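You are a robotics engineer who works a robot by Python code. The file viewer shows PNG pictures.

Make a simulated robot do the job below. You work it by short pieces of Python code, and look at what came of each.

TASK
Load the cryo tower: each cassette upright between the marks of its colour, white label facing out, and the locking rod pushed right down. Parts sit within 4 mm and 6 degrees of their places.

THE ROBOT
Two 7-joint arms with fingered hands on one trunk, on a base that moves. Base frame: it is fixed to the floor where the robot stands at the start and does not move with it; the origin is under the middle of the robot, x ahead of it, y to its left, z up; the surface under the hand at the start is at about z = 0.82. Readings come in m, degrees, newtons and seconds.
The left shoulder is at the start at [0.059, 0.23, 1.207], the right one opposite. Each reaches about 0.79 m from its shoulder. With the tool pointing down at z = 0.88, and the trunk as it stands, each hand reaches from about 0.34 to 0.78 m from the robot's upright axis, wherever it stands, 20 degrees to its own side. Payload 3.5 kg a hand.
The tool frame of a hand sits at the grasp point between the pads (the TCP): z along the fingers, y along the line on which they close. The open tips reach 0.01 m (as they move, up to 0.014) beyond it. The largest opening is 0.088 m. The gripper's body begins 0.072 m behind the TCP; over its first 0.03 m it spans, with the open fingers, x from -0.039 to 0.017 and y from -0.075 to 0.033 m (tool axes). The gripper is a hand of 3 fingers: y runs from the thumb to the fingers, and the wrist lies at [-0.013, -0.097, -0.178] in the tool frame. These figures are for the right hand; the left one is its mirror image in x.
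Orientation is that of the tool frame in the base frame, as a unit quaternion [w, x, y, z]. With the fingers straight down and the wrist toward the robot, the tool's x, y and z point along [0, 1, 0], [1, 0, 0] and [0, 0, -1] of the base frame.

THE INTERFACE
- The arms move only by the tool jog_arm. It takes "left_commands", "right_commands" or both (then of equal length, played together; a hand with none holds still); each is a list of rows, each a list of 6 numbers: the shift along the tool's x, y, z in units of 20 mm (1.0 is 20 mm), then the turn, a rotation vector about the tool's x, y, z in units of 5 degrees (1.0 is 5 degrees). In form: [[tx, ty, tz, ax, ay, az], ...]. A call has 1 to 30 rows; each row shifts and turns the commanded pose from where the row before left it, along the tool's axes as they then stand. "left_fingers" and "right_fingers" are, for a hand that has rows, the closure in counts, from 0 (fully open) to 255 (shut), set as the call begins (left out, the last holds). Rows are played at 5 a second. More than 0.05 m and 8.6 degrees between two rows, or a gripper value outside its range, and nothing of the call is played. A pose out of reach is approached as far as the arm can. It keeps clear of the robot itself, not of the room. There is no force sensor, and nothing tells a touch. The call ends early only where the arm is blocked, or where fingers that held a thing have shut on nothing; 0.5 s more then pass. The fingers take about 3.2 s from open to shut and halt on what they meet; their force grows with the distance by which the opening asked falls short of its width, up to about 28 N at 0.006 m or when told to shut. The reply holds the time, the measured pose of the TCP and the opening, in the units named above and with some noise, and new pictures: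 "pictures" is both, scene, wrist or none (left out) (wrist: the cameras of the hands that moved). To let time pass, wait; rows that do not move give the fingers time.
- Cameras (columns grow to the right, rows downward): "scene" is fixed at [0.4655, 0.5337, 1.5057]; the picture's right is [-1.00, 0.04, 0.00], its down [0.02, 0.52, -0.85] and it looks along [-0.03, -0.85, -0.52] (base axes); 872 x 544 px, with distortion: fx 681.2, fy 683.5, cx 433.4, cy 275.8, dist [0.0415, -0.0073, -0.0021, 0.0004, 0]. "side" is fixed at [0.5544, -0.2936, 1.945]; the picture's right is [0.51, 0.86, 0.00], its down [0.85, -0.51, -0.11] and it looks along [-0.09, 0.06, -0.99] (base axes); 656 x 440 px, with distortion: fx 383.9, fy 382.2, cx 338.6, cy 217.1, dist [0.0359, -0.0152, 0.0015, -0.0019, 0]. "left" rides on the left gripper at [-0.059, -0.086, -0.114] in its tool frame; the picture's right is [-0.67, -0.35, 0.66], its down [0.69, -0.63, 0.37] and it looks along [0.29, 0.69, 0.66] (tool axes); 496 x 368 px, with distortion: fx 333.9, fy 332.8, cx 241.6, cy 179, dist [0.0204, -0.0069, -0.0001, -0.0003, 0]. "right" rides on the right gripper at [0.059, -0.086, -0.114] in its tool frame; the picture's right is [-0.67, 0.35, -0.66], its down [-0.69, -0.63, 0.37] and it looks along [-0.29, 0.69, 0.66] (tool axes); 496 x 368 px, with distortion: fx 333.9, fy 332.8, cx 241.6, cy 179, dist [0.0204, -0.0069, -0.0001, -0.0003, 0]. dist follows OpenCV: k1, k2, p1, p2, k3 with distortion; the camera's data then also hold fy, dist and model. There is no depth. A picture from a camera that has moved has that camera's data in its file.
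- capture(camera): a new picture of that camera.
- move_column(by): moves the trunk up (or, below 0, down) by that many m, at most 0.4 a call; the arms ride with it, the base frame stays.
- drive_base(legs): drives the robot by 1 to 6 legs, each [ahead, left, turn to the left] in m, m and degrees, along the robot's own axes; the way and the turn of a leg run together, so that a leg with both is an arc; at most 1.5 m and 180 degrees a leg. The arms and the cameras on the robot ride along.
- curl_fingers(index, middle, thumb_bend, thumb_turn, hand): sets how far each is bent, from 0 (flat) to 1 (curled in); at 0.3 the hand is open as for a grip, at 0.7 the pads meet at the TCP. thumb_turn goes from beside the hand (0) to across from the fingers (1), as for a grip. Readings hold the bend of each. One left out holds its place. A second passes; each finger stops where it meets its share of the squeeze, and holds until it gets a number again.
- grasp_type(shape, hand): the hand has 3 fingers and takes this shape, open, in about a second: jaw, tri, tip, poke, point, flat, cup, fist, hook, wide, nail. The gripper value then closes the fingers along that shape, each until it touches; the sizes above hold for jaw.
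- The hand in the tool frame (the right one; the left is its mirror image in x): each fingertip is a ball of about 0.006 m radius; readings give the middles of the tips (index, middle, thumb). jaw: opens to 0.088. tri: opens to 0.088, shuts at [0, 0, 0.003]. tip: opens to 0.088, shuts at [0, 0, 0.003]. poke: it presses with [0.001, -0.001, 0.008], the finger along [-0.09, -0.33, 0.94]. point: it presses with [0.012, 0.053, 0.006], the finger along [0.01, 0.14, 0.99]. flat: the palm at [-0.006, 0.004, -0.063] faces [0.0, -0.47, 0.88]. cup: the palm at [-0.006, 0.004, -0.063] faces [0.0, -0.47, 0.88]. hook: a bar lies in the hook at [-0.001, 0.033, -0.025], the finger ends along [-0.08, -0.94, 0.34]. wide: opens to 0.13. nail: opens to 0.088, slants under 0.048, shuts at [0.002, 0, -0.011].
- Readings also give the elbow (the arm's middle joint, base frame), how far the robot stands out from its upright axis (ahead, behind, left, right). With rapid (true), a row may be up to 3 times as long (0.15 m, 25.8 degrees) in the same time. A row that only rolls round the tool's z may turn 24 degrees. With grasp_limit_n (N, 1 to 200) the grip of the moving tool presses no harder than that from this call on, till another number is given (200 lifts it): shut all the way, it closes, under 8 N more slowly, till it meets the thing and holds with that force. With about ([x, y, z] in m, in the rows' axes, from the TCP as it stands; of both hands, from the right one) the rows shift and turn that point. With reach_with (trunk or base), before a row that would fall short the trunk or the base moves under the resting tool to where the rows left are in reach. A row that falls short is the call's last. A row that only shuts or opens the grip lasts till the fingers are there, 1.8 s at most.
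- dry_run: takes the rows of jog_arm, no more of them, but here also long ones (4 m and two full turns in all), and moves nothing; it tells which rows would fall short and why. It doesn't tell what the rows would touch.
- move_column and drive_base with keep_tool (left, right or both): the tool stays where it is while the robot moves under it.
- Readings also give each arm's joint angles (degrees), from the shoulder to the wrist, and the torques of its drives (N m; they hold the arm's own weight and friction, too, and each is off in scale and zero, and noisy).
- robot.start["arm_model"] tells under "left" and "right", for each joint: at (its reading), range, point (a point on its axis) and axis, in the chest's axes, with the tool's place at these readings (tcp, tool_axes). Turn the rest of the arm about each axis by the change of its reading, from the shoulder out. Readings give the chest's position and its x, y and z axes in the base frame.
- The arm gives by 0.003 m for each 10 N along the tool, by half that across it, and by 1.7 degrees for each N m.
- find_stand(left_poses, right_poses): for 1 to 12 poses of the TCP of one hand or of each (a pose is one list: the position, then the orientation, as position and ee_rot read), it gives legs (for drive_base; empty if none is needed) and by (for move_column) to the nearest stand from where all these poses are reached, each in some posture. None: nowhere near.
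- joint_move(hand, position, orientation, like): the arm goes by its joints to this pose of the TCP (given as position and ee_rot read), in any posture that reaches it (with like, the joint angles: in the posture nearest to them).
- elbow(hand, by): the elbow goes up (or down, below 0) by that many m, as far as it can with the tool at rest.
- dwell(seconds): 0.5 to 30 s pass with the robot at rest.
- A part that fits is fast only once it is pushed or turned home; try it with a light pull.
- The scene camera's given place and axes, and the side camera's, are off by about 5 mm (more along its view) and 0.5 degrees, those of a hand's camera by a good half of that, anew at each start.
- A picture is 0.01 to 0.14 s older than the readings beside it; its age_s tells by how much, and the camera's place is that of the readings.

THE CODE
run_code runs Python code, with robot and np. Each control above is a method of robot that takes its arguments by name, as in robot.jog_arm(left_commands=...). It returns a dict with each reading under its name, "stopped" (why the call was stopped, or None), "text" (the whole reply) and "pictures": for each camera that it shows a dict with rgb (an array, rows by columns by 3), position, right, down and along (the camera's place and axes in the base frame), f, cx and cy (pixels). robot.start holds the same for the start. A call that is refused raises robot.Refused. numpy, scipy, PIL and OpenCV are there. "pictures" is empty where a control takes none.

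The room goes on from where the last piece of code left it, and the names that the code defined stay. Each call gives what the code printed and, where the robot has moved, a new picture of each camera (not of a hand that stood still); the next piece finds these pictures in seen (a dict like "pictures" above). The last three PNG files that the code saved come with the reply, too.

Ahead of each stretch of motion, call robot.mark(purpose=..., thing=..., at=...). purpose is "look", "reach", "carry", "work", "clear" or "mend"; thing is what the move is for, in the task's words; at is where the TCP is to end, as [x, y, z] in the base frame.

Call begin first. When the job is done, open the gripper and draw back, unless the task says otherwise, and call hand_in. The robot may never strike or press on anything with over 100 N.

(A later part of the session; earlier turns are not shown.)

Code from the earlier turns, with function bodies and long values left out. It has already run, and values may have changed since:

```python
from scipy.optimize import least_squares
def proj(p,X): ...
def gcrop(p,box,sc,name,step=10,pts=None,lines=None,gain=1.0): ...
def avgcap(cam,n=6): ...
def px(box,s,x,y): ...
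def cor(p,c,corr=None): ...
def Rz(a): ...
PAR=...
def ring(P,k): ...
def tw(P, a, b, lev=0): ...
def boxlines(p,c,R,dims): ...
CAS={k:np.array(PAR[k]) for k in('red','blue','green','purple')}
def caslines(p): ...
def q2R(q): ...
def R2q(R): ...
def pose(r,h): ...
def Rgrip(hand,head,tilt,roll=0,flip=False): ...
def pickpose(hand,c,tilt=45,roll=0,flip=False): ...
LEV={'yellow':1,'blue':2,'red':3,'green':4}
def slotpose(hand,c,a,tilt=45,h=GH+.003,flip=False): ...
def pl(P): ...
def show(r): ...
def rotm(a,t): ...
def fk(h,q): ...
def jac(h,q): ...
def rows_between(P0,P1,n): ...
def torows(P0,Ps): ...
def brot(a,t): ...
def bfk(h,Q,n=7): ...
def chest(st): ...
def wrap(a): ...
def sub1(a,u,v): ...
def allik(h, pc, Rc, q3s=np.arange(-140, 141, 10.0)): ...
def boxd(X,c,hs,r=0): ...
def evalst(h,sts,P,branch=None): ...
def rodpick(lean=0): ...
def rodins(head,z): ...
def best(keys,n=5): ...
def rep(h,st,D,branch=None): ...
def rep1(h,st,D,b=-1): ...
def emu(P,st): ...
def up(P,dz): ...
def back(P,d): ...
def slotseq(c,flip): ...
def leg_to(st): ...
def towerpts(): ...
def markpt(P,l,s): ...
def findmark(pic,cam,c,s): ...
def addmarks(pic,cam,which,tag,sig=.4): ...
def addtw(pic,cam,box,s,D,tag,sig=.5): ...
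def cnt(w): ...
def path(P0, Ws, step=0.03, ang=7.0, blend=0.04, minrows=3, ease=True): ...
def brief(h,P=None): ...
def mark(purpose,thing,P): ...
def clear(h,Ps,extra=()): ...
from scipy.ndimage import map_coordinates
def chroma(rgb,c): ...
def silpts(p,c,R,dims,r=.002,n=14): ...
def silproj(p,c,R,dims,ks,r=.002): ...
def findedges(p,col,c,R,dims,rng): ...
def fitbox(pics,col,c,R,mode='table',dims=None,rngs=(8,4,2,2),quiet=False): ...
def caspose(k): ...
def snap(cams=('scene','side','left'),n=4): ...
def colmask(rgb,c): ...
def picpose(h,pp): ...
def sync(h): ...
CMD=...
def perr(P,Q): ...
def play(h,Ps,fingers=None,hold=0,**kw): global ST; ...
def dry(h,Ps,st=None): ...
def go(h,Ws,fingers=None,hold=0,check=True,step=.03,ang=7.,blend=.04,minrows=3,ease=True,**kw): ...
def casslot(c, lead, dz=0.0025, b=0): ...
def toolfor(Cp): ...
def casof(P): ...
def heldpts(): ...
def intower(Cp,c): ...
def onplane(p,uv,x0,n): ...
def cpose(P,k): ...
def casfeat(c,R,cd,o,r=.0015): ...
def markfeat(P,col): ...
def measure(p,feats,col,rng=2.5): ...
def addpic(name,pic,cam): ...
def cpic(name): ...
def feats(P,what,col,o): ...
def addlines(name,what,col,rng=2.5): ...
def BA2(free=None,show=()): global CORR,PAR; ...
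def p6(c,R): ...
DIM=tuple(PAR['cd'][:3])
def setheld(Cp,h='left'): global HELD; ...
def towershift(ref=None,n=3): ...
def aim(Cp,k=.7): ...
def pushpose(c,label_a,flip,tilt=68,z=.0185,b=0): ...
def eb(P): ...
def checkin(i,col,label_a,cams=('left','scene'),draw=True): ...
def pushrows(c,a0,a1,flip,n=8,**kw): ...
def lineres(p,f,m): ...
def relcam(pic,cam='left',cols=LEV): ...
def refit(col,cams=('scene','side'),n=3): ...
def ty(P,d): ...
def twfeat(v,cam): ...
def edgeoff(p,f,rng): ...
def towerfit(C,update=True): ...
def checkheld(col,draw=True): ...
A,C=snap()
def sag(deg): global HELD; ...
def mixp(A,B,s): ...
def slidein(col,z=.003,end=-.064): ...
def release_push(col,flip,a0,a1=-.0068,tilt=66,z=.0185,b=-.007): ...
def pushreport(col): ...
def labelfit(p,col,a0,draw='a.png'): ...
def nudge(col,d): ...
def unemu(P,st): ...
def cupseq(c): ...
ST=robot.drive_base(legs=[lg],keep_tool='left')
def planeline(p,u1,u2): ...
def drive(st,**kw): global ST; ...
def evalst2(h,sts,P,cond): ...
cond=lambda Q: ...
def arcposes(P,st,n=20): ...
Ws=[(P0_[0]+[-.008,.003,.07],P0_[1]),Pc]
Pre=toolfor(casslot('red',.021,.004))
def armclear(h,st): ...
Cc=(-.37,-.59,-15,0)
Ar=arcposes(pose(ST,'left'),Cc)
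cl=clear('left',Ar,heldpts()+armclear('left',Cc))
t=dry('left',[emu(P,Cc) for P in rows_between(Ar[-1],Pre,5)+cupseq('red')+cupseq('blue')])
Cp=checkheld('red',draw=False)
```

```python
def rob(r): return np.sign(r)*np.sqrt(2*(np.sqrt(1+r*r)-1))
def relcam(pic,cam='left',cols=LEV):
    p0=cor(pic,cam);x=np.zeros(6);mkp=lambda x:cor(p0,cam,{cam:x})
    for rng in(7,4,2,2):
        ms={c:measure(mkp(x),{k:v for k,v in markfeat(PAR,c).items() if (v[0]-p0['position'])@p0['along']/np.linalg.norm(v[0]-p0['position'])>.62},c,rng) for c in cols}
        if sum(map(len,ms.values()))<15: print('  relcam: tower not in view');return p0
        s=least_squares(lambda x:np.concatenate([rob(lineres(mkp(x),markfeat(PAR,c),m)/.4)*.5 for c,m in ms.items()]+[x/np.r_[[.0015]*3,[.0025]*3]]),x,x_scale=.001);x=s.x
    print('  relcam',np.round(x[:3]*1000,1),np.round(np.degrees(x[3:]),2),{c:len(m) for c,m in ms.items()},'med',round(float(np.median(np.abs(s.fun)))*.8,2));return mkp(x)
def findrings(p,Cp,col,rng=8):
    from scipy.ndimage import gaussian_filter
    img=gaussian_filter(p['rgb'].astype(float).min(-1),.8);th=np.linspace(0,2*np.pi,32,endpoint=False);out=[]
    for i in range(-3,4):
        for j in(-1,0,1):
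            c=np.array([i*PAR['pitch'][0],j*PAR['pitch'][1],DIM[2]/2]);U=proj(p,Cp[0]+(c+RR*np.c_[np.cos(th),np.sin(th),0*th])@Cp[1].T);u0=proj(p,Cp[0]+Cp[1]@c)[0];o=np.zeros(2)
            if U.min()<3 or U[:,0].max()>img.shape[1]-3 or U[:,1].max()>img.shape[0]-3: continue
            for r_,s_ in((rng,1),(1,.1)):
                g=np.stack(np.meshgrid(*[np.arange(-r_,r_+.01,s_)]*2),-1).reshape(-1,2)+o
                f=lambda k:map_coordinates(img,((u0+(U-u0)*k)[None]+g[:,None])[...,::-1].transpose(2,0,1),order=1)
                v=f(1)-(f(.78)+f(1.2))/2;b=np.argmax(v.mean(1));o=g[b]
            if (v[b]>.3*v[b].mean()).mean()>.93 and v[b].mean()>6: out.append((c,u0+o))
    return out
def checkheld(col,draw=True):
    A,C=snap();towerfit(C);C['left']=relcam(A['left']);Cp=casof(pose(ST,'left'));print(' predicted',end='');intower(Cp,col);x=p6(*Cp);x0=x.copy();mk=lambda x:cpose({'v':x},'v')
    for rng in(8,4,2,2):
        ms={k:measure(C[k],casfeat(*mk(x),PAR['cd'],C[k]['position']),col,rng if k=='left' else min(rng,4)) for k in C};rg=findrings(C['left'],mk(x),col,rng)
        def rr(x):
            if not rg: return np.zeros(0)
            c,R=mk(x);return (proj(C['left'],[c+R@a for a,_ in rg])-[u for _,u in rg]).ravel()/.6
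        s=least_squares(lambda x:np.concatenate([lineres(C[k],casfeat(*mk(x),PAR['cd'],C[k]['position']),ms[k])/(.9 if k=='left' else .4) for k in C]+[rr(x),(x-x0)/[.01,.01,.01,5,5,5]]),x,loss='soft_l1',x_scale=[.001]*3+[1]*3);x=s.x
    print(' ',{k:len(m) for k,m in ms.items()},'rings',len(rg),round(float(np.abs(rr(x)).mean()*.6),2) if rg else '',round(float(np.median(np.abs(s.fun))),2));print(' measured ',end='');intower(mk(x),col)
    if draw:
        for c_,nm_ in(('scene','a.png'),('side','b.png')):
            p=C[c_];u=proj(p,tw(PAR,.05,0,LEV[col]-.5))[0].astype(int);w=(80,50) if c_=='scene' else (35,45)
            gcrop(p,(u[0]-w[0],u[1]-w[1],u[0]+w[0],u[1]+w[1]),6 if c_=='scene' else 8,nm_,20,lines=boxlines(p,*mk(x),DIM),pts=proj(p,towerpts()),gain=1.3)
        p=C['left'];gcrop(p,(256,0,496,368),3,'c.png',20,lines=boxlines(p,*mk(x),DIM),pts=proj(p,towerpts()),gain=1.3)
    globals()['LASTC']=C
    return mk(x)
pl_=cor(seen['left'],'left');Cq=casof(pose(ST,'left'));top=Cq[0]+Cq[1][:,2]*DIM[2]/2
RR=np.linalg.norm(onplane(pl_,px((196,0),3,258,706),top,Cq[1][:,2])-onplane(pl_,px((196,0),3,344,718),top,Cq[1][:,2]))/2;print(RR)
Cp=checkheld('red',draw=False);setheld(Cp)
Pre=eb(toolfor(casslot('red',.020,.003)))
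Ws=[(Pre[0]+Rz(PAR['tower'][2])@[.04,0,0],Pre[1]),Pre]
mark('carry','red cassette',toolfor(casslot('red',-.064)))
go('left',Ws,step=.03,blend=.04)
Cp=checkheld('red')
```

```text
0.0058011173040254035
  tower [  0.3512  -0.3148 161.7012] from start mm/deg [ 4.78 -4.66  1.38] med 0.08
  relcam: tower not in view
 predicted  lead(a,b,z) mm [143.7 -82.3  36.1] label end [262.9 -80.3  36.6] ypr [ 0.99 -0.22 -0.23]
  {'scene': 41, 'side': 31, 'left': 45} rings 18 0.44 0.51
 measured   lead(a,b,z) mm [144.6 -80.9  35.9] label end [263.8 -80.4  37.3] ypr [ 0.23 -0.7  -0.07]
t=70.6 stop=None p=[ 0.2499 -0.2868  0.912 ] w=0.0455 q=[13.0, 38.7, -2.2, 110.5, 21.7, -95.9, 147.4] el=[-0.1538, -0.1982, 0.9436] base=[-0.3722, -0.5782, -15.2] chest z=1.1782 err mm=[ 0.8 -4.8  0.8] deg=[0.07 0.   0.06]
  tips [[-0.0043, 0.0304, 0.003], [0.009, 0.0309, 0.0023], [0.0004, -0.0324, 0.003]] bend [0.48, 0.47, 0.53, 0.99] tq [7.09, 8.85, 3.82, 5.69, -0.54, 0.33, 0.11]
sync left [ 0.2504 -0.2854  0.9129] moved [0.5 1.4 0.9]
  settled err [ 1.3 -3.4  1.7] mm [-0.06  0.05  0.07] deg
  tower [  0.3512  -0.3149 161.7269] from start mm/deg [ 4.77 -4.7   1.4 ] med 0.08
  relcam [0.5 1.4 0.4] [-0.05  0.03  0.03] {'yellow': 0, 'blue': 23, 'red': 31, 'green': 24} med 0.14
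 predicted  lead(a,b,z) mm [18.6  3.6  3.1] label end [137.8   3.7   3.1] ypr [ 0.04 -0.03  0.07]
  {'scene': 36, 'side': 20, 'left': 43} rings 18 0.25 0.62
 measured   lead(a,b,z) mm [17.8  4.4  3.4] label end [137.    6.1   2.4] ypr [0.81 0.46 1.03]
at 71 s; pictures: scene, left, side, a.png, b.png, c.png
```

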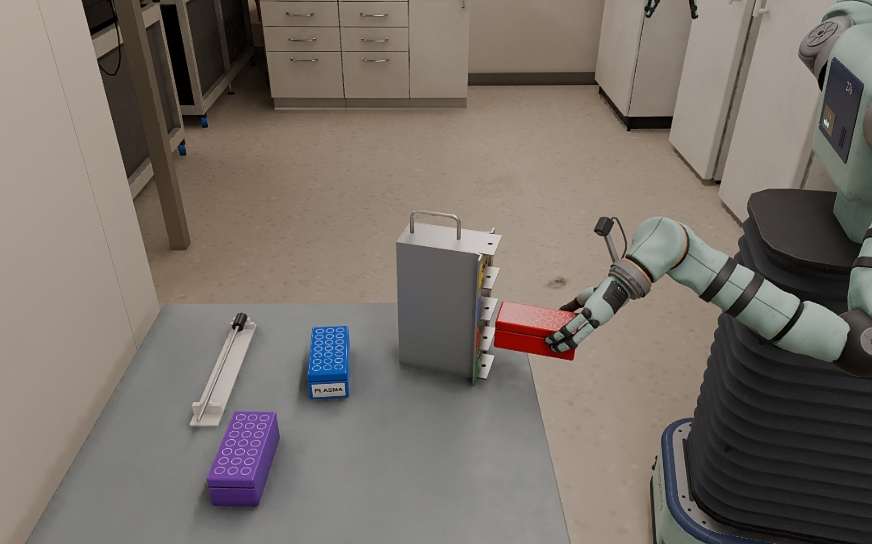

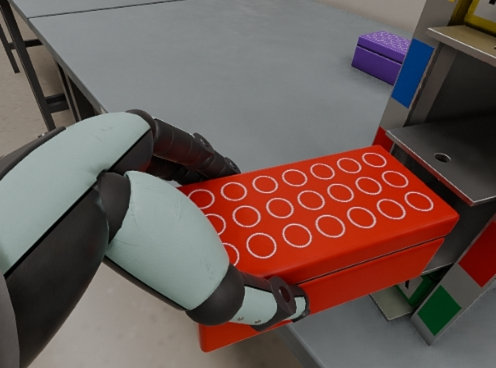

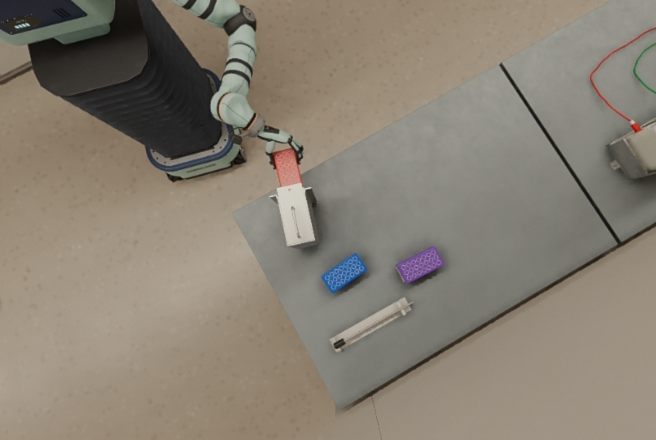

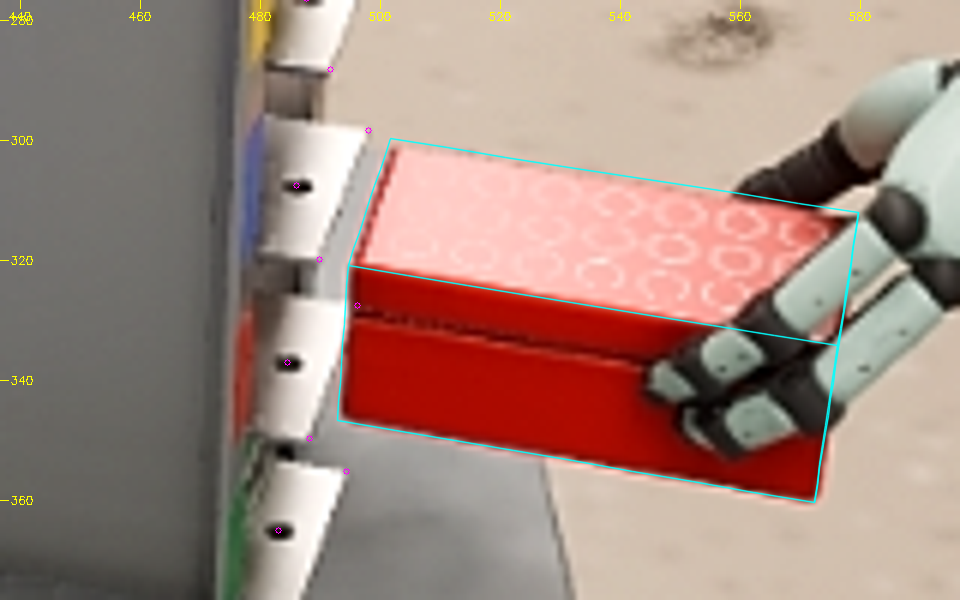

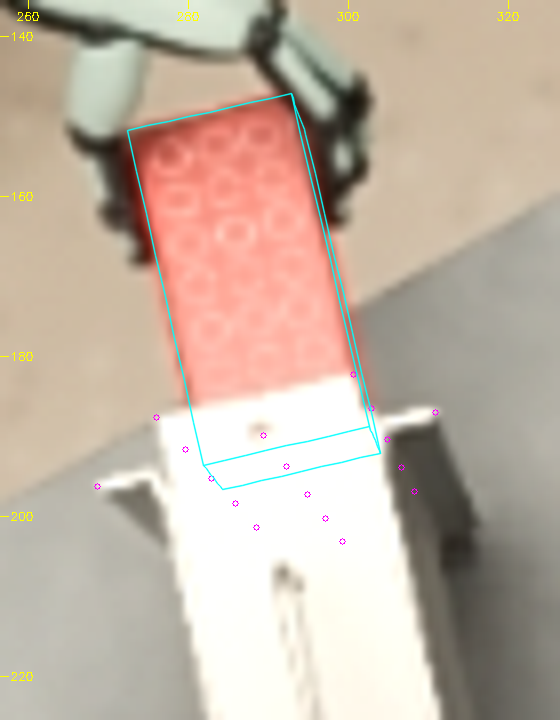

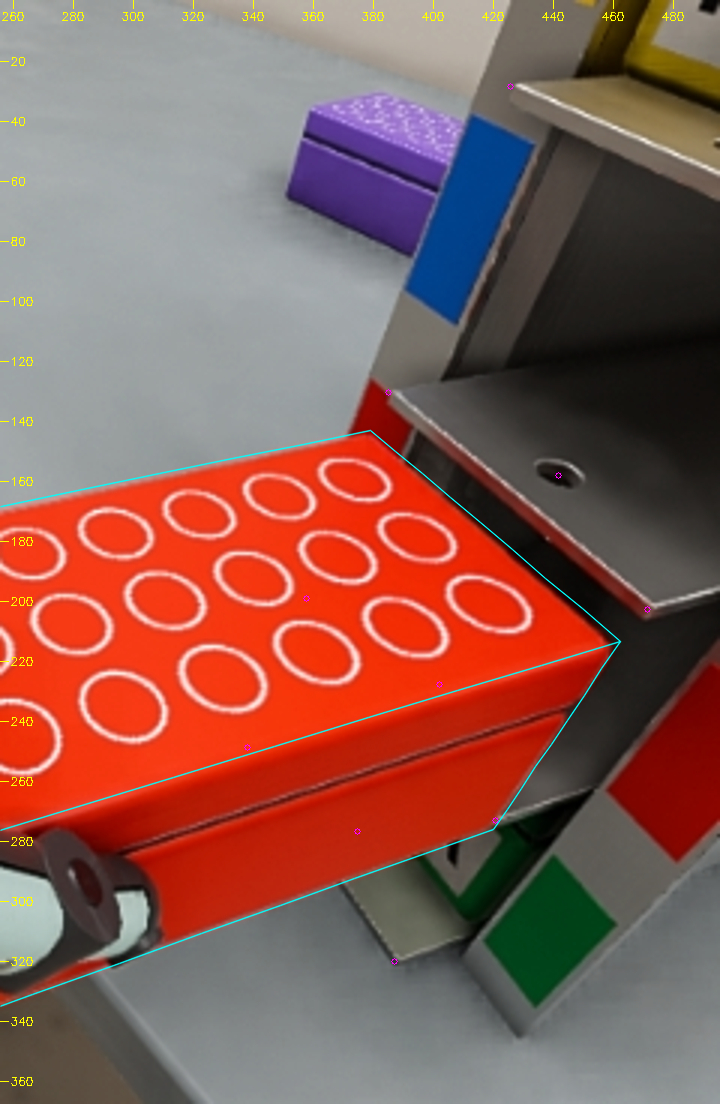

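```python
setheld(mixp(casof(pose(ST,'left')),Cp,.6));EB=np.array([.0015,-.0022,.0016])
go('left',[eb(toolfor(casslot('red',.0165,.003)))],step=.006,ang=1.5,minrows=2)
Cp=checkheld('red')
```

```text
t=71.4 stop=None p=[ 0.251  -0.2828  0.9113] w=0.0455 q=[13.0, 39.4, -2.1, 110.0, 21.9, -94.9, 146.6] el=[-0.1521, -0.195, 0.9471] base=[-0.3722, -0.5782, -15.2] chest z=1.1782 err mm=[-1.  -3.3 -0.2] deg=[-0.08 -0.11 -0.07]
  tips [[-0.0043, 0.0304, 0.003], [0.009, 0.0309, 0.0023], [0.0004, -0.0324, 0.003]] bend [0.48, 0.47, 0.53, 0.99] tq [7.54, 8.53, 3.8, 5.16, -0.42, 0.3, 0.08]
sync left [ 0.2538 -0.2824  0.9119] moved [2.8 0.4 0.6]
  settled err [ 1.8 -2.9  0.4] mm [-0.13 -0.03  0.04] deg
  tower [  0.3512  -0.3149 161.7203] from start mm/deg [ 4.78 -4.7   1.4 ] med 0.08
  relcam [-0.4  0.4 -1.1] [-0.03  0.02  0.01] {'yellow': 0, 'blue': 22, 'red': 30, 'green': 29} med 0.14
 predicted  lead(a,b,z) mm [16.   0.6  1.9] label end [135.2   0.7   1.8] ypr [0.04 0.07 0.11]
  {'scene': 37, 'side': 18, 'left': 44} rings 18 0.27 0.62
 measured   lead(a,b,z) mm [16.9  0.9  3.8] label end [136.1   1.8   3.3] ypr [0.41 0.25 0.42]
at 71 s; pictures: scene, left, side, a.png, b.png, c.png
```

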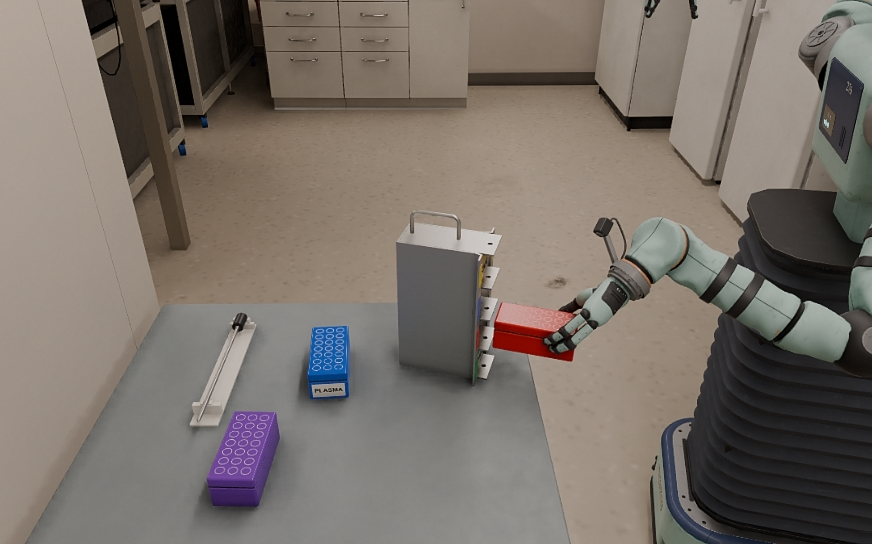

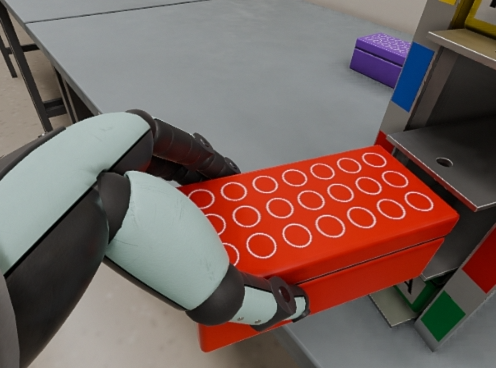

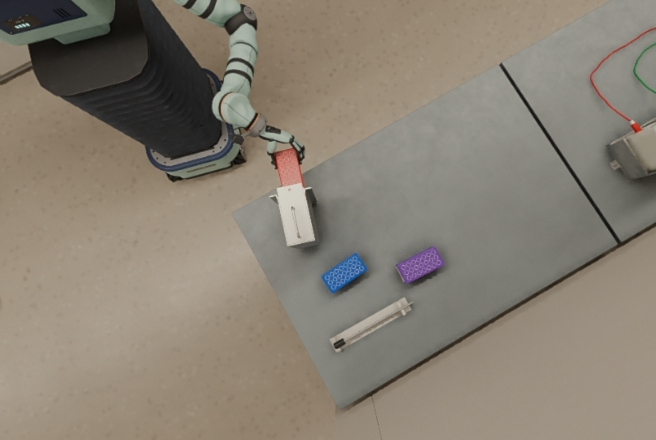

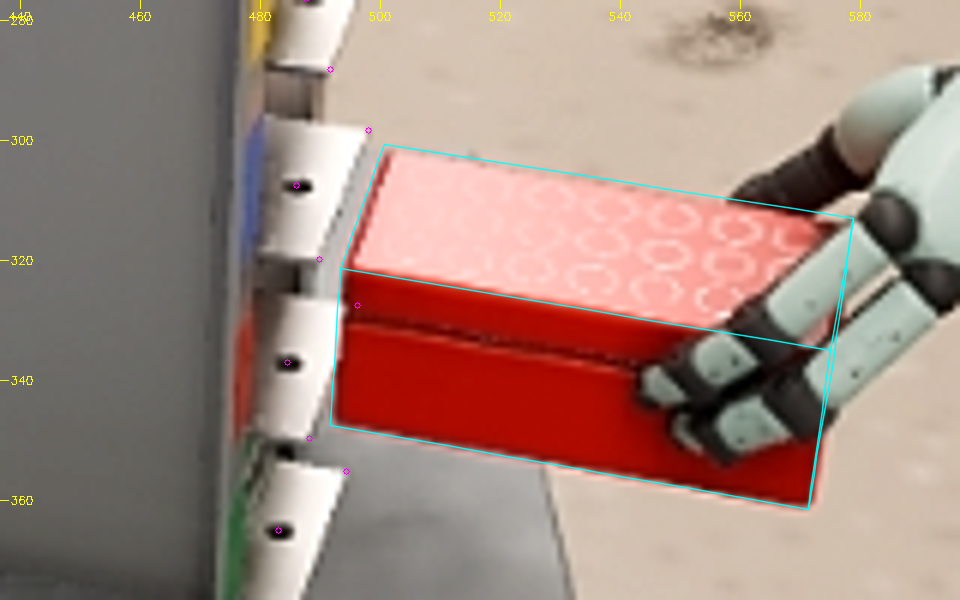

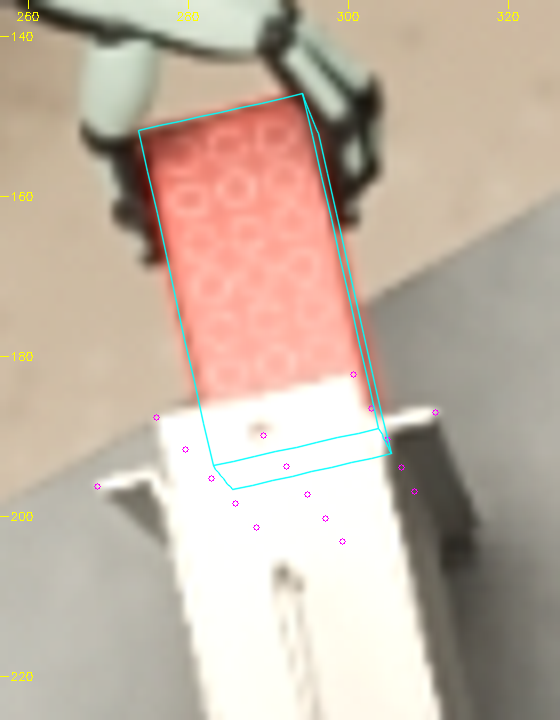

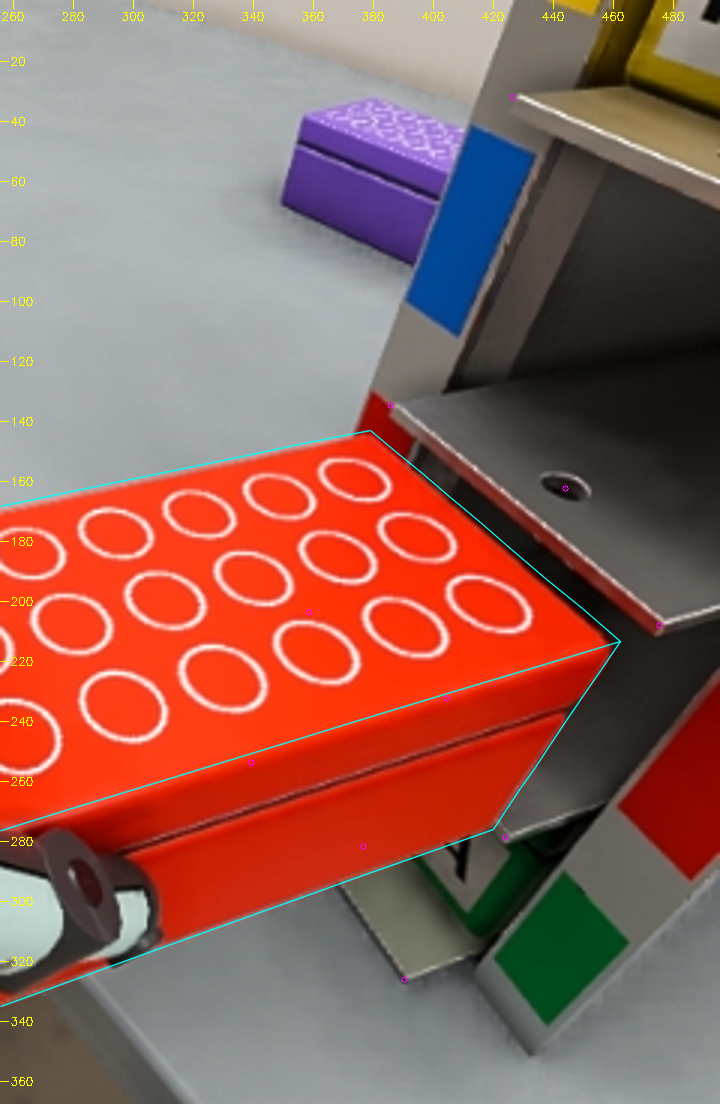

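```python
setheld(mixp(casof(pose(ST,'left')),Cp,.6));EB=np.array([.0016,-.0027,.0007])
mark('carry','red cassette',toolfor(casslot('red',-.064)))
print(slidein('red'))
intower(casof(pose(ST,'left')),'red')
```

```text
t=72.8 stop=None p=[ 0.276  -0.2889  0.9119] w=0.0455 q=[17.1, 39.2, -3.3, 104.9, 21.1, -92.9, 145.0] el=[-0.1298, -0.2024, 0.9517] base=[-0.3722, -0.5782, -15.2] chest z=1.1782 err mm=[ 1.  -2.8  0.5] deg=[ 0.18  0.03 -0.27]
  tips [[-0.0043, 0.0304, 0.003], [0.009, 0.0309, 0.0023], [0.0004, -0.0324, 0.003]] bend [0.48, 0.47, 0.53, 0.99] tq [7.62, 8.8, 3.91, 5.89, -0.46, 0.3, 0.13]
sync left [ 0.2767 -0.2875  0.914 ] moved [0.7 1.4 2.1]
  settled err [ 1.8 -1.4  2.6] mm [ 0.12 -0.07 -0.23] deg
  tower shift px [[-0.02, 0.01, 1.0], [-0.01, -0.02, 1.0]]
t=74.8 stop=None p=[ 0.3295 -0.3059  0.9123] w=0.0455 q=[27.5, 38.7, -7.9, 91.4, 19.2, -88.1, 144.2] el=[-0.0868, -0.2273, 0.9673] base=[-0.3722, -0.5782, -15.2] chest z=1.1785 err mm=[ 0.4 -1.9  1.9] deg=[ 0.18  0.03 -0.27]
  tips [[-0.004, 0.0303, 0.0034], [0.009, 0.0309, 0.0023], [0.0003, -0.0346, 0.0027]] bend [0.48, 0.47, 0.53, 0.99] tq [9.9, 8.22, 4.23, 5.16, -0.6, 0.18, 0.1]
sync left [ 0.3319 -0.3051  0.9123] moved [2.4 0.8 0. ]
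  settled err [ 2.8 -1.1  1.9] mm [ 0.21  0.01 -0.41] deg
  tower shift px [[-0.03, 0.03, 1.0], [-0.01, 0.01, 1.0]]
True
  lead(a,b,z) mm [-64.6  -1.4   3.1] label end [54.6 -2.2  3.3] ypr [-0.41 -0.07 -0.2 ]
at 75 s; pictures: scene, left, side
```

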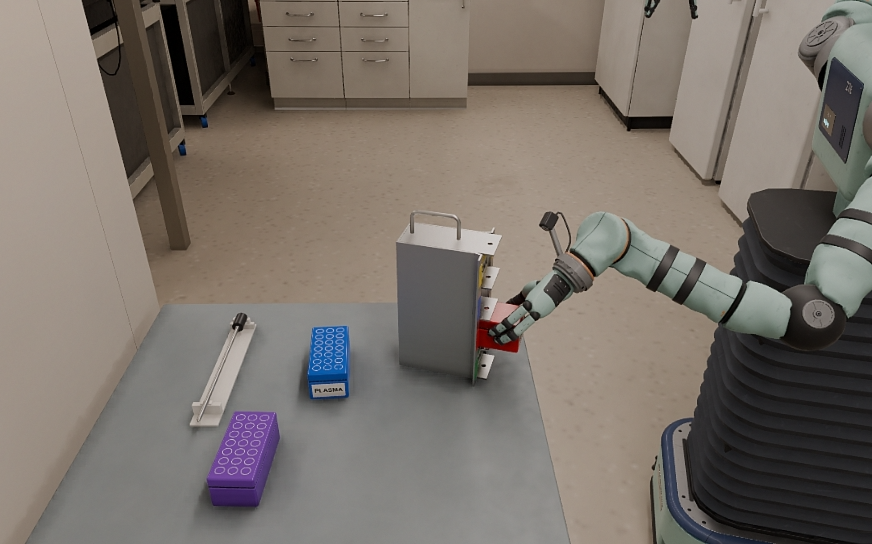

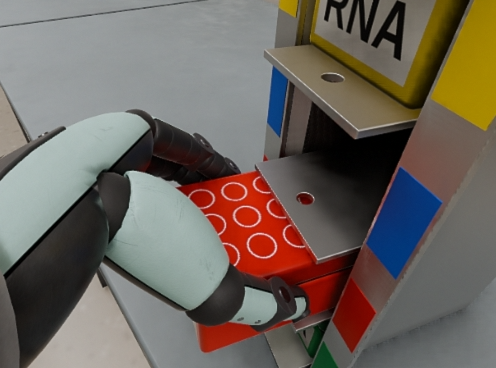

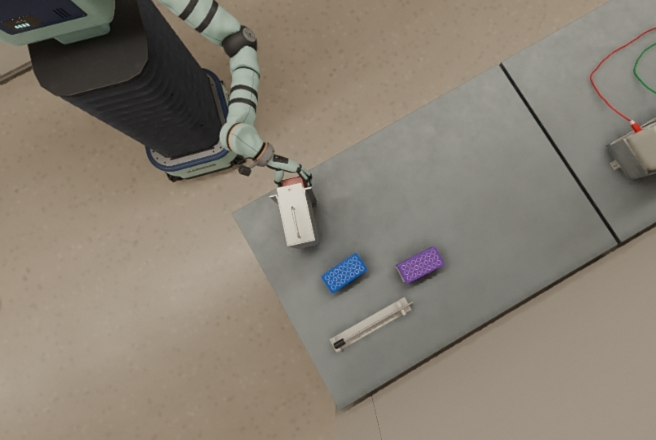

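```python
A9,C9=snap();p9=relcam(A9['left']);labelfit(p9,'yellow',-.007,'b.png')
EB=np.array([.002,-.0015,.0015])
release_push('red',False,.0546,a1=-.005,tilt=66,z=.023,b=.007)
labelfit(relcam(avgcap('left',3)),'green',-.007,'c.png')
```

```text
relcam [-0.6  0.9 -1.3] [-0.04  0.01 -0.1 ] {'yellow': 15, 'blue': 55, 'red': 25, 'green': 7} med 0.12
yellow label a,b,z mm [-6.3 -0.4  1.6] n [0, 10, 0, 4] med 0.04
t=76.1 stop=None p=[ 0.33   -0.3057  0.9128] w=0.0711 q=[27.5, 38.8, -8.0, 91.3, 19.1, -87.9, 144.3] el=[-0.0868, -0.2273, 0.9673] base=[-0.3722, -0.5782, -15.2] chest z=1.1785 err mm=[ 0.9 -1.7  2.4] deg=[ 0.28 -0.03 -0.24]
  tips [[-0.006, 0.0409, 0.0036], [0.0092, 0.0413, 0.003], [0.0004, -0.0433, 0.0022]] bend [0.38, 0.38, 0.38, 0.98] tq [9.69, 8.14, 3.37, 5.32, -0.36, 0.25, 0.01]
sync left [ 0.3304 -0.3039  0.912 ] moved [ 0.4  1.8 -0.8]
  settled err [1.3 0.1 1.6] mm [ 0.17 -0.15 -0.33] deg
t=77.5 stop=None p=[ 0.2795 -0.2903  0.9066] w=0.0702 q=[15.4, 39.9, -5.3, 103.9, 15.7, -85.7, 149.1] el=[-0.1406, -0.2004, 0.9517] base=[-0.3722, -0.5782, -15.2] chest z=1.1787 err mm=[ 0.6 -0.1  1.7] deg=[ 0.25  0.08 -0.04]
  tips [[-0.006, 0.0409, 0.0036], [0.0092, 0.0413, 0.003], [0.0001, -0.0421, 0.0018]] bend [0.38, 0.38, 0.39, 0.98] tq [7.07, 8.57, 4.17, 5.16, -0.29, 0.17, 0.0]
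sync left [ 0.2799 -0.2886  0.9057] moved [ 0.4  1.7 -0.9]
  settled err [1.  1.5 0.8] mm [ 0.21  0.   -0.15] deg
t=81.2 stop=None p=[ 0.3419 -0.3203  0.8988] w=0.0133 q=[22.2, 27.8, -2.2, 87.3, -9.9, -61.6, 149.4] el=[-0.1168, -0.2625, 0.9265] base=[-0.3722, -0.5782, -15.2] chest z=1.1794 err mm=[ 0.4 -2.1  0.9] deg=[ 0.25 -0.07 -0.07]
  tips [[-0.0045, 0.0118, 0.0029], [0.0089, 0.0133, 0.0031], [0.0004, -0.0138, 0.0031]] bend [0.64, 0.64, 0.64, 1.0] tq [8.81, 6.2, 2.26, 6.06, -0.18, 0.41, -0.04]
sync left [ 0.3421 -0.3187  0.8997] moved [0.2 1.6 0.9]
  settled err [ 0.6 -0.5  1.8] mm [ 0.27  0.02 -0.23] deg
  tower shift px [[-0.01, 0.01, 1.0], [-0.0, -0.01, 1.0]]
  tower [  0.3512  -0.3149 161.7241] from start mm/deg [ 4.76 -4.69  1.4 ] med 0.08
  tower moved (a,b) mm [0.02 0.   0.  ]
[array([ 0.0029, -0.0053,  0.0263]), array([ 0.0081, -0.0068,  0.014 ]), array([0.0048, 0.0203, 0.0216])]
  relcam [-0.1  2.2 -0.3] [-0.04  0.05 -0.05] {'yellow': 6, 'blue': 63, 'red': 39, 'green': 11} med 0.09
red label a,b,z mm [-8.  -2.   0.2] n [10, 5, 9, 2] med 0.29
  relcam [-0.1  2.2 -0.3] [-0.04  0.05 -0.05] {'yellow': 6, 'blue': 63, 'red': 39, 'green': 11} med 0.09
green label a,b,z mm [-7.2 -0.4  1.1] n [1, 6, 7, 0] med 0.04
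at 81 s; pictures: scene, left, side, b.png, a.png, c.png
```

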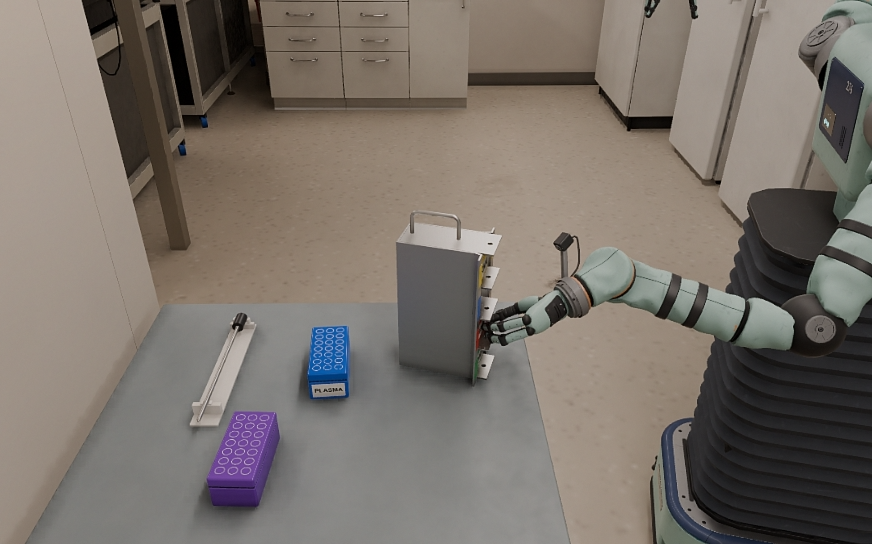

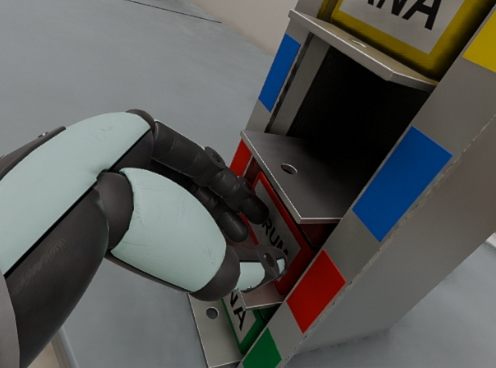

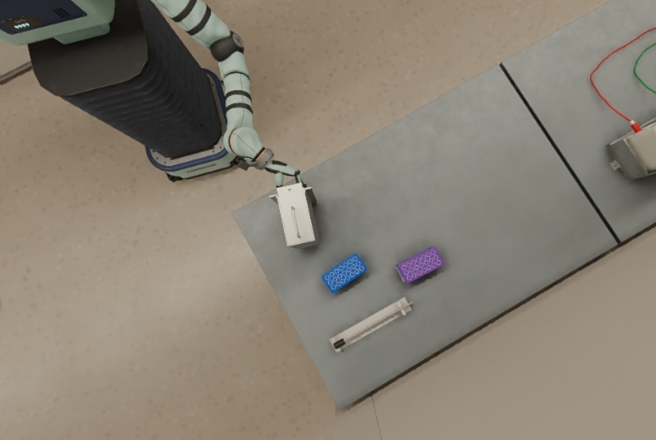

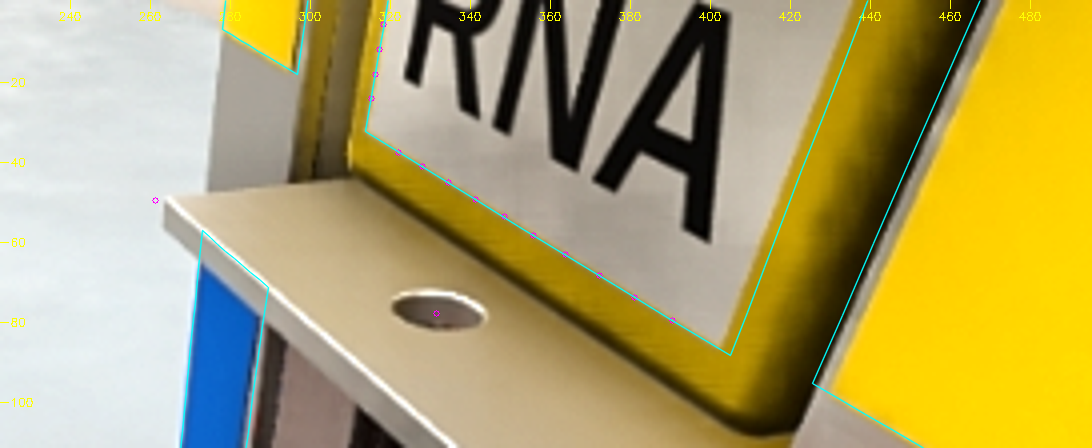

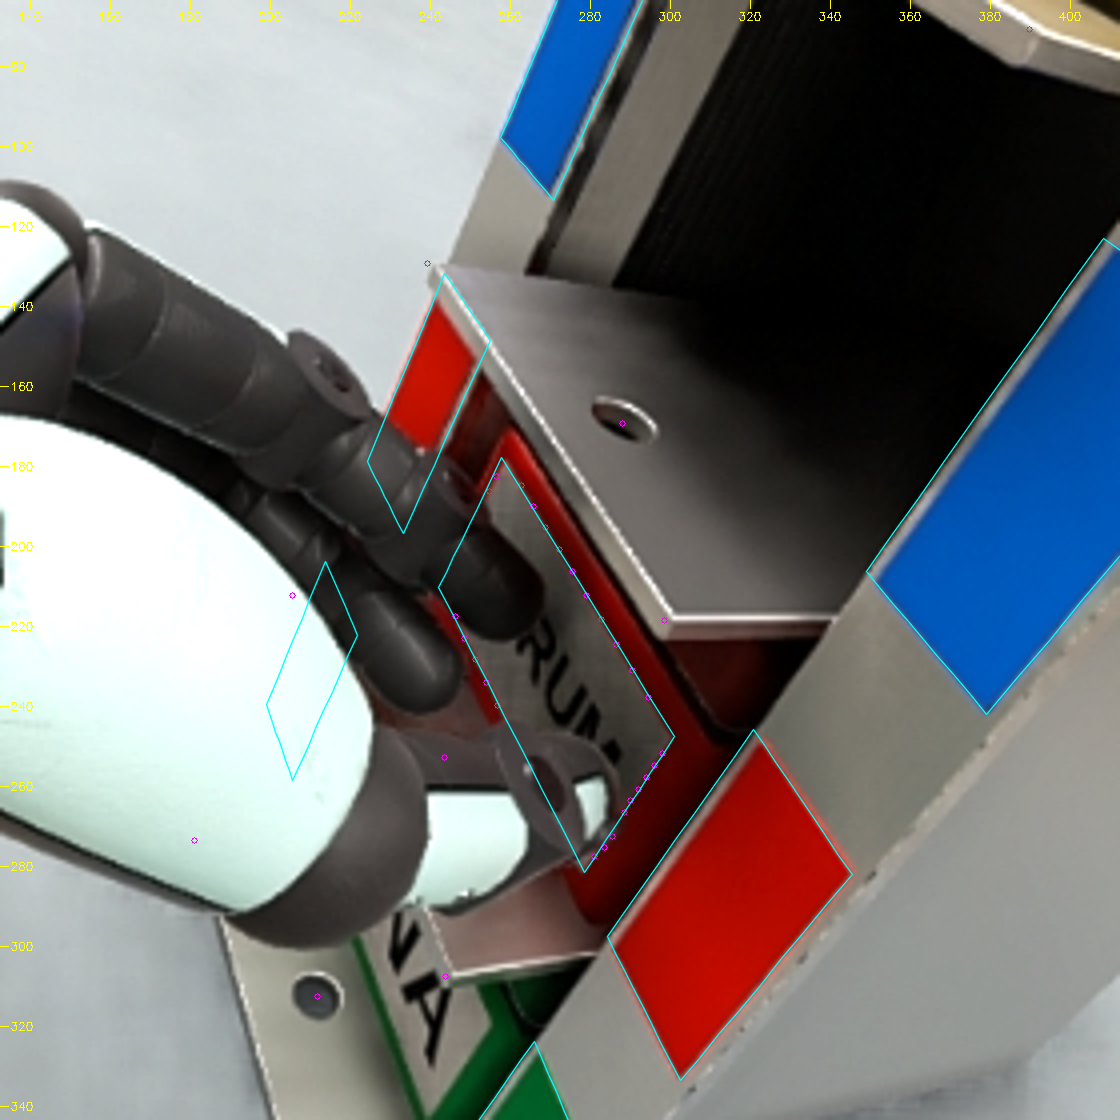

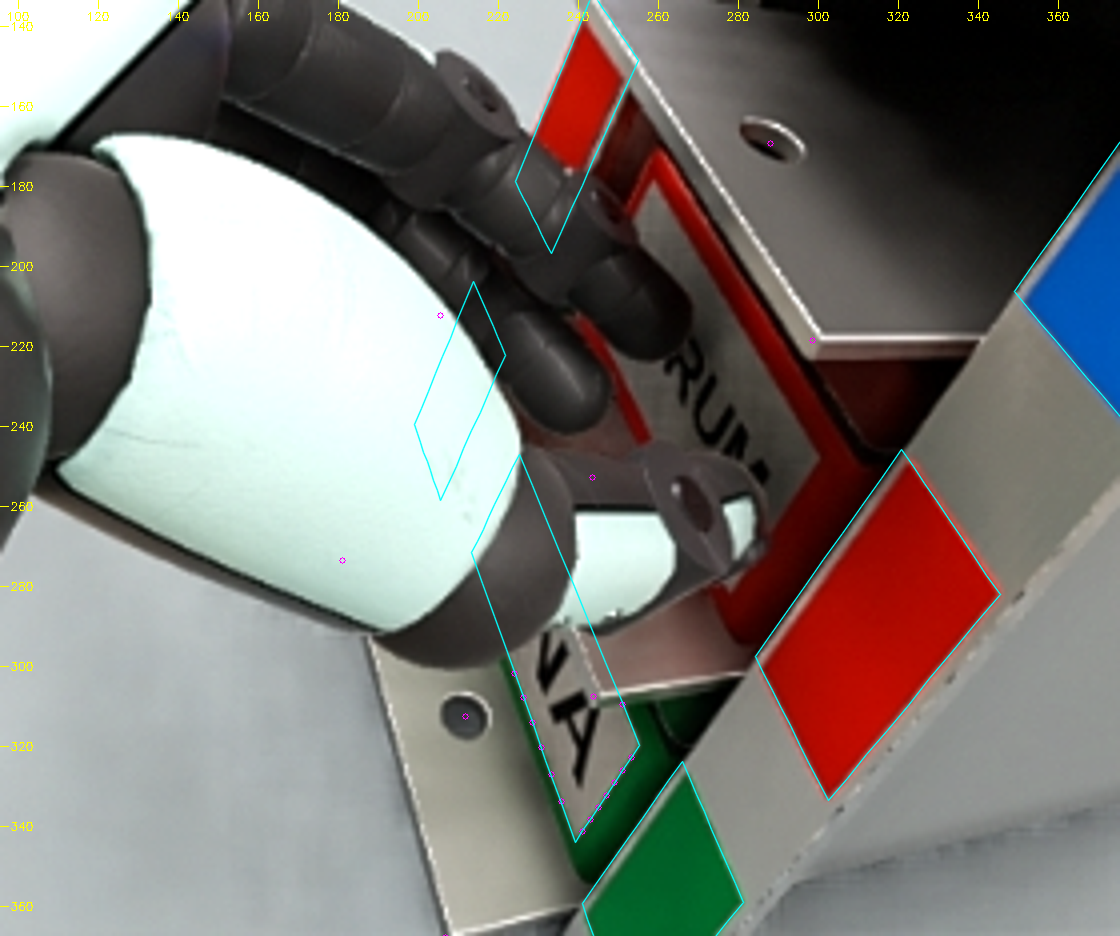

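```python
def labelfit2(p,col,a0=-.007,z=.0012):
    x=np.array([a0,0.]);mk=lambda x:casslot(col,x[0]-DIM[0],z,x[1])
    for rng in(5,3,3):
        m=measure(p,{k:v for k,v in casfeat(*mk(x),PAR['cd'],p['position']).items() if k[0]=='lab'},col,rng)
        if len(m)<3: print(col,'not seen');return
        s=least_squares(lambda x:np.r_[rob(lineres(p,casfeat(*mk(x),PAR['cd'],p['position']),m)/.7),x[1]/.001],x,x_scale=.001);x=s.x
    print(col,'label a,b mm',np.round(x*1000,1),'n',[sum(k==('lab',i) for k,_ in m) for i in range(4)],'med',round(float(np.median(np.abs(s.fun)))*.7,2));return x
p10=relcam(avgcap('left',4))
for c_ in('yellow','red','green'): labelfit2(p10,c_)
CAS['blue']=refit('blue');Pbl=ty(pickpose('left','blue'),.001)
Pret=eb(pushpose('red',.035,False,60,.03,.005))
for D in[(-.14,-.33,-20,0),(-.12,-.3,-25,0),(-.1,-.35,-15,0),(-.1,-.3,-15,0)]:
    Pk=(np.array([.24,-.2,.935]),Rgrip('left',-55,47))
    Ar=arcposes(Pk,D);print(D,np.round(Ar[-1][0],3),clear('left',Ar))
    print('  ',dry('left',[Pret,Pk]+[emu(P,D) for P in(up(back(Pbl,.015),.03),Pbl,up(Pbl,.06),Ar[-1])]+cupseq('blue')))
    s_=evalst2('left',[D],Pbl,cond);print('  ',[np.round(v[0],2) for v in s_])
```

```text
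relcam [-0.1  2.2 -0.3] [-0.04  0.04 -0.05] {'yellow': 6, 'blue': 62, 'red': 39, 'green': 11} med 0.08
yellow label a,b mm [-12.4  -0. ] n [0, 9, 0, 0] med 0.02
red label a,b mm [-7.1 -1.3] n [10, 5, 7, 3] med 0.26
green label a,b mm [-7.1 -0.4] n [1, 6, 7, 0] med 0.04
blue was [ 0.5928 -0.3061 92.9463] now [ 0.5929 -0.3061 93.0157] {'scene': 34, 'side': 29} 0.49
(-0.14, -0.33, -20, 0) [ 0.502 -0.004  0.935] {}
   every row is in reach
   [np.float64(21.03), array([ 62.56,  56.41, -80.  ,  61.17, 112.75,  -7.48,  38.58]), np.float64(0.19), np.float64(0.04), array([ 0.27, -0.02,  1.1 ])]
(-0.12, -0.3, -25, 0) [ 0.548 -0.032  0.935] {}
   every row is in reach
   [np.float64(21.03), array([ 59.16,  64.34, -80.  ,  74.55,  28.85,  -9.  , 126.05]), np.float64(0.2), np.float64(0.04), array([0.3 , 0.01, 1.11])]
(-0.1, -0.35, -15, 0) [0.511 0.03  0.935] {}
   every row is in reach
   [np.float64(21.03), array([ 67.9 ,  57.11, -90.  ,  69.79,  50.59,  -2.55, 102.34]), np.float64(0.19), np.float64(0.04), array([ 0.29, -0.01,  1.12])]
(-0.1, -0.3, -15, 0) [0.511 0.08  0.935] {}
   every row is in reach
   [np.float64(21.03), array([ 69.94,  51.28, -90.  ,  68.31,  33.19,  -7.69, 123.47]), np.float64(0.18), np.float64(0.04), array([0.3 , 0.01, 1.11])]
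at 81 s; pictures: scene, side
```

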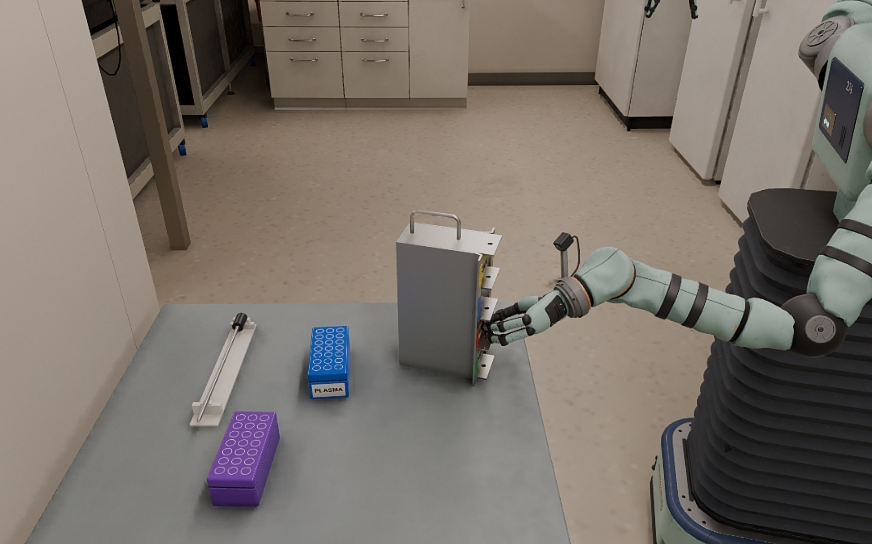

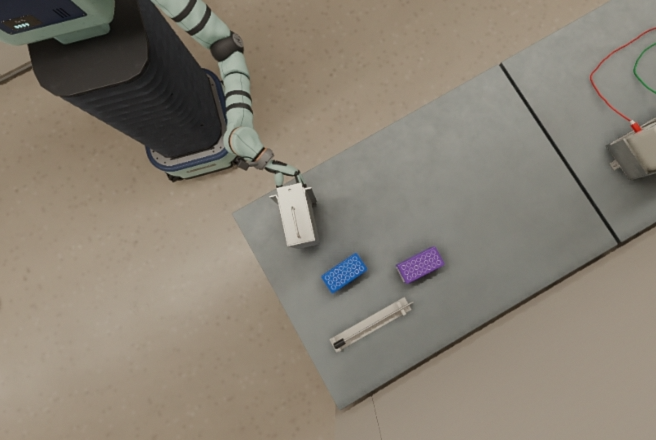

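```python
D=(-.13,-.37,-27,0);Pk=(np.array([.24,-.195,.935]),Rgrip('left',-58,46))
Ar=arcposes(Pk,D);cl=clear('left',Ar);print(np.round(Ar[-1][0],3),cl)
Pp=up(back(Pbl,.015),.03)
t=dry('left',[Pret,Pk]+[emu(P,D) for P in(Pp,Pbl,up(Pbl,.06),Ar[-1])]+cupseq('blue'));print(t)
assert not cl and 'every' in t
print(clear('left',path(CMD['left'],[Pret,Pk],step=.035,blend=.02)[1:]))
mark('reach','blue cassette',Pbl)
go('left',[Pret,Pk],step=.035,blend=.02,fingers=cnt(.074))
cl=clear('left',arcposes(pose(ST,'left'),D),armclear('left',D));print(cl);assert not cl
EB=np.array([.001,.0008,.0015])
drive(D)
print(clear('left',path(CMD['left'],[eb(Pp)],step=.035)))
go('left',[eb(Pp)],step=.035)
xb=refit('blue',('scene','side','left'))
```

```text
[ 0.548 -0.12   0.935] {}
every row is in reach
{'tower': (0.025, 0, [0.0, 0.05, 0.0])}
t=84.0 stop=None p=[ 0.2387 -0.199   0.9371] w=0.0753 q=[-6.5, 86.1, -7.3, 95.8, 64.0, -18.5, 93.1] el=[-0.1805, -0.0687, 1.1484] base=[-0.3722, -0.5782, -15.2] chest z=1.1797 err mm=[-1.3 -4.   2.1] deg=[-0.15 -0.12 -0.03]
  tips [[-0.0042, 0.0431, 0.0041], [0.0091, 0.0429, 0.0027], [-0.0002, -0.0435, 0.0036]] bend [0.36, 0.36, 0.36, 0.98] tq [4.14, 12.39, 5.1, 1.3, -0.02, 0.53, 0.01]
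sync left [ 0.2401 -0.1971  0.9377] moved [1.4 1.9 0.6]
  settled err [ 0.1 -2.1  2.7] mm [-0.14 -0.15 -0.06] deg
{}
[-0.1308, -0.369, -26.5] None None
sync left [ 0.5504 -0.1182  0.9368] moved [ 2.   0.1 -0. ]
left [ 5.8 -5.1  1.8] mm [-0.19 -0.11 -0.56] deg
sync right [-0.0048 -0.9158  1.2019] moved [0.6 0.8 2.5]
right [-0.   2.1  1.9] mm [ 0.11  0.02 -0.74] deg
{'blue': (0.019, 6, [0.0, 0.05, 0.0])}
t=89.0 stop=None p=[ 0.5875 -0.2706  0.8897] w=0.0753 q=[30.2, 68.9, -33.9, 80.2, 84.1, -25.4, 60.0] el=[0.2469, 0.0085, 1.0831] base=[-0.1309, -0.3691, -26.5] chest z=1.1795 err mm=[-3.3 -1.9  0.3] deg=[ 0.25 -0.04  0.25]
  tips [[-0.0042, 0.0431, 0.0041], [0.0091, 0.0429, 0.0027], [-0.0002, -0.0435, 0.0036]] bend [0.36, 0.36, 0.36, 0.98] tq [8.21, 11.54, 5.25, 2.64, 0.09, 0.6, -0.01]
sync left [ 0.5899 -0.2689  0.8923] moved [2.4 1.7 2.6]
  settled err [-0.9 -0.2  2.8] mm [ 0.24 -0.15  0.15] deg
blue was [ 0.5929 -0.3061 93.0157] now [ 0.5926 -0.3071 92.7592] {'scene': 17, 'side': 24, 'left': 44} 0.42
at 89 s; pictures: scene, right, left, side
```

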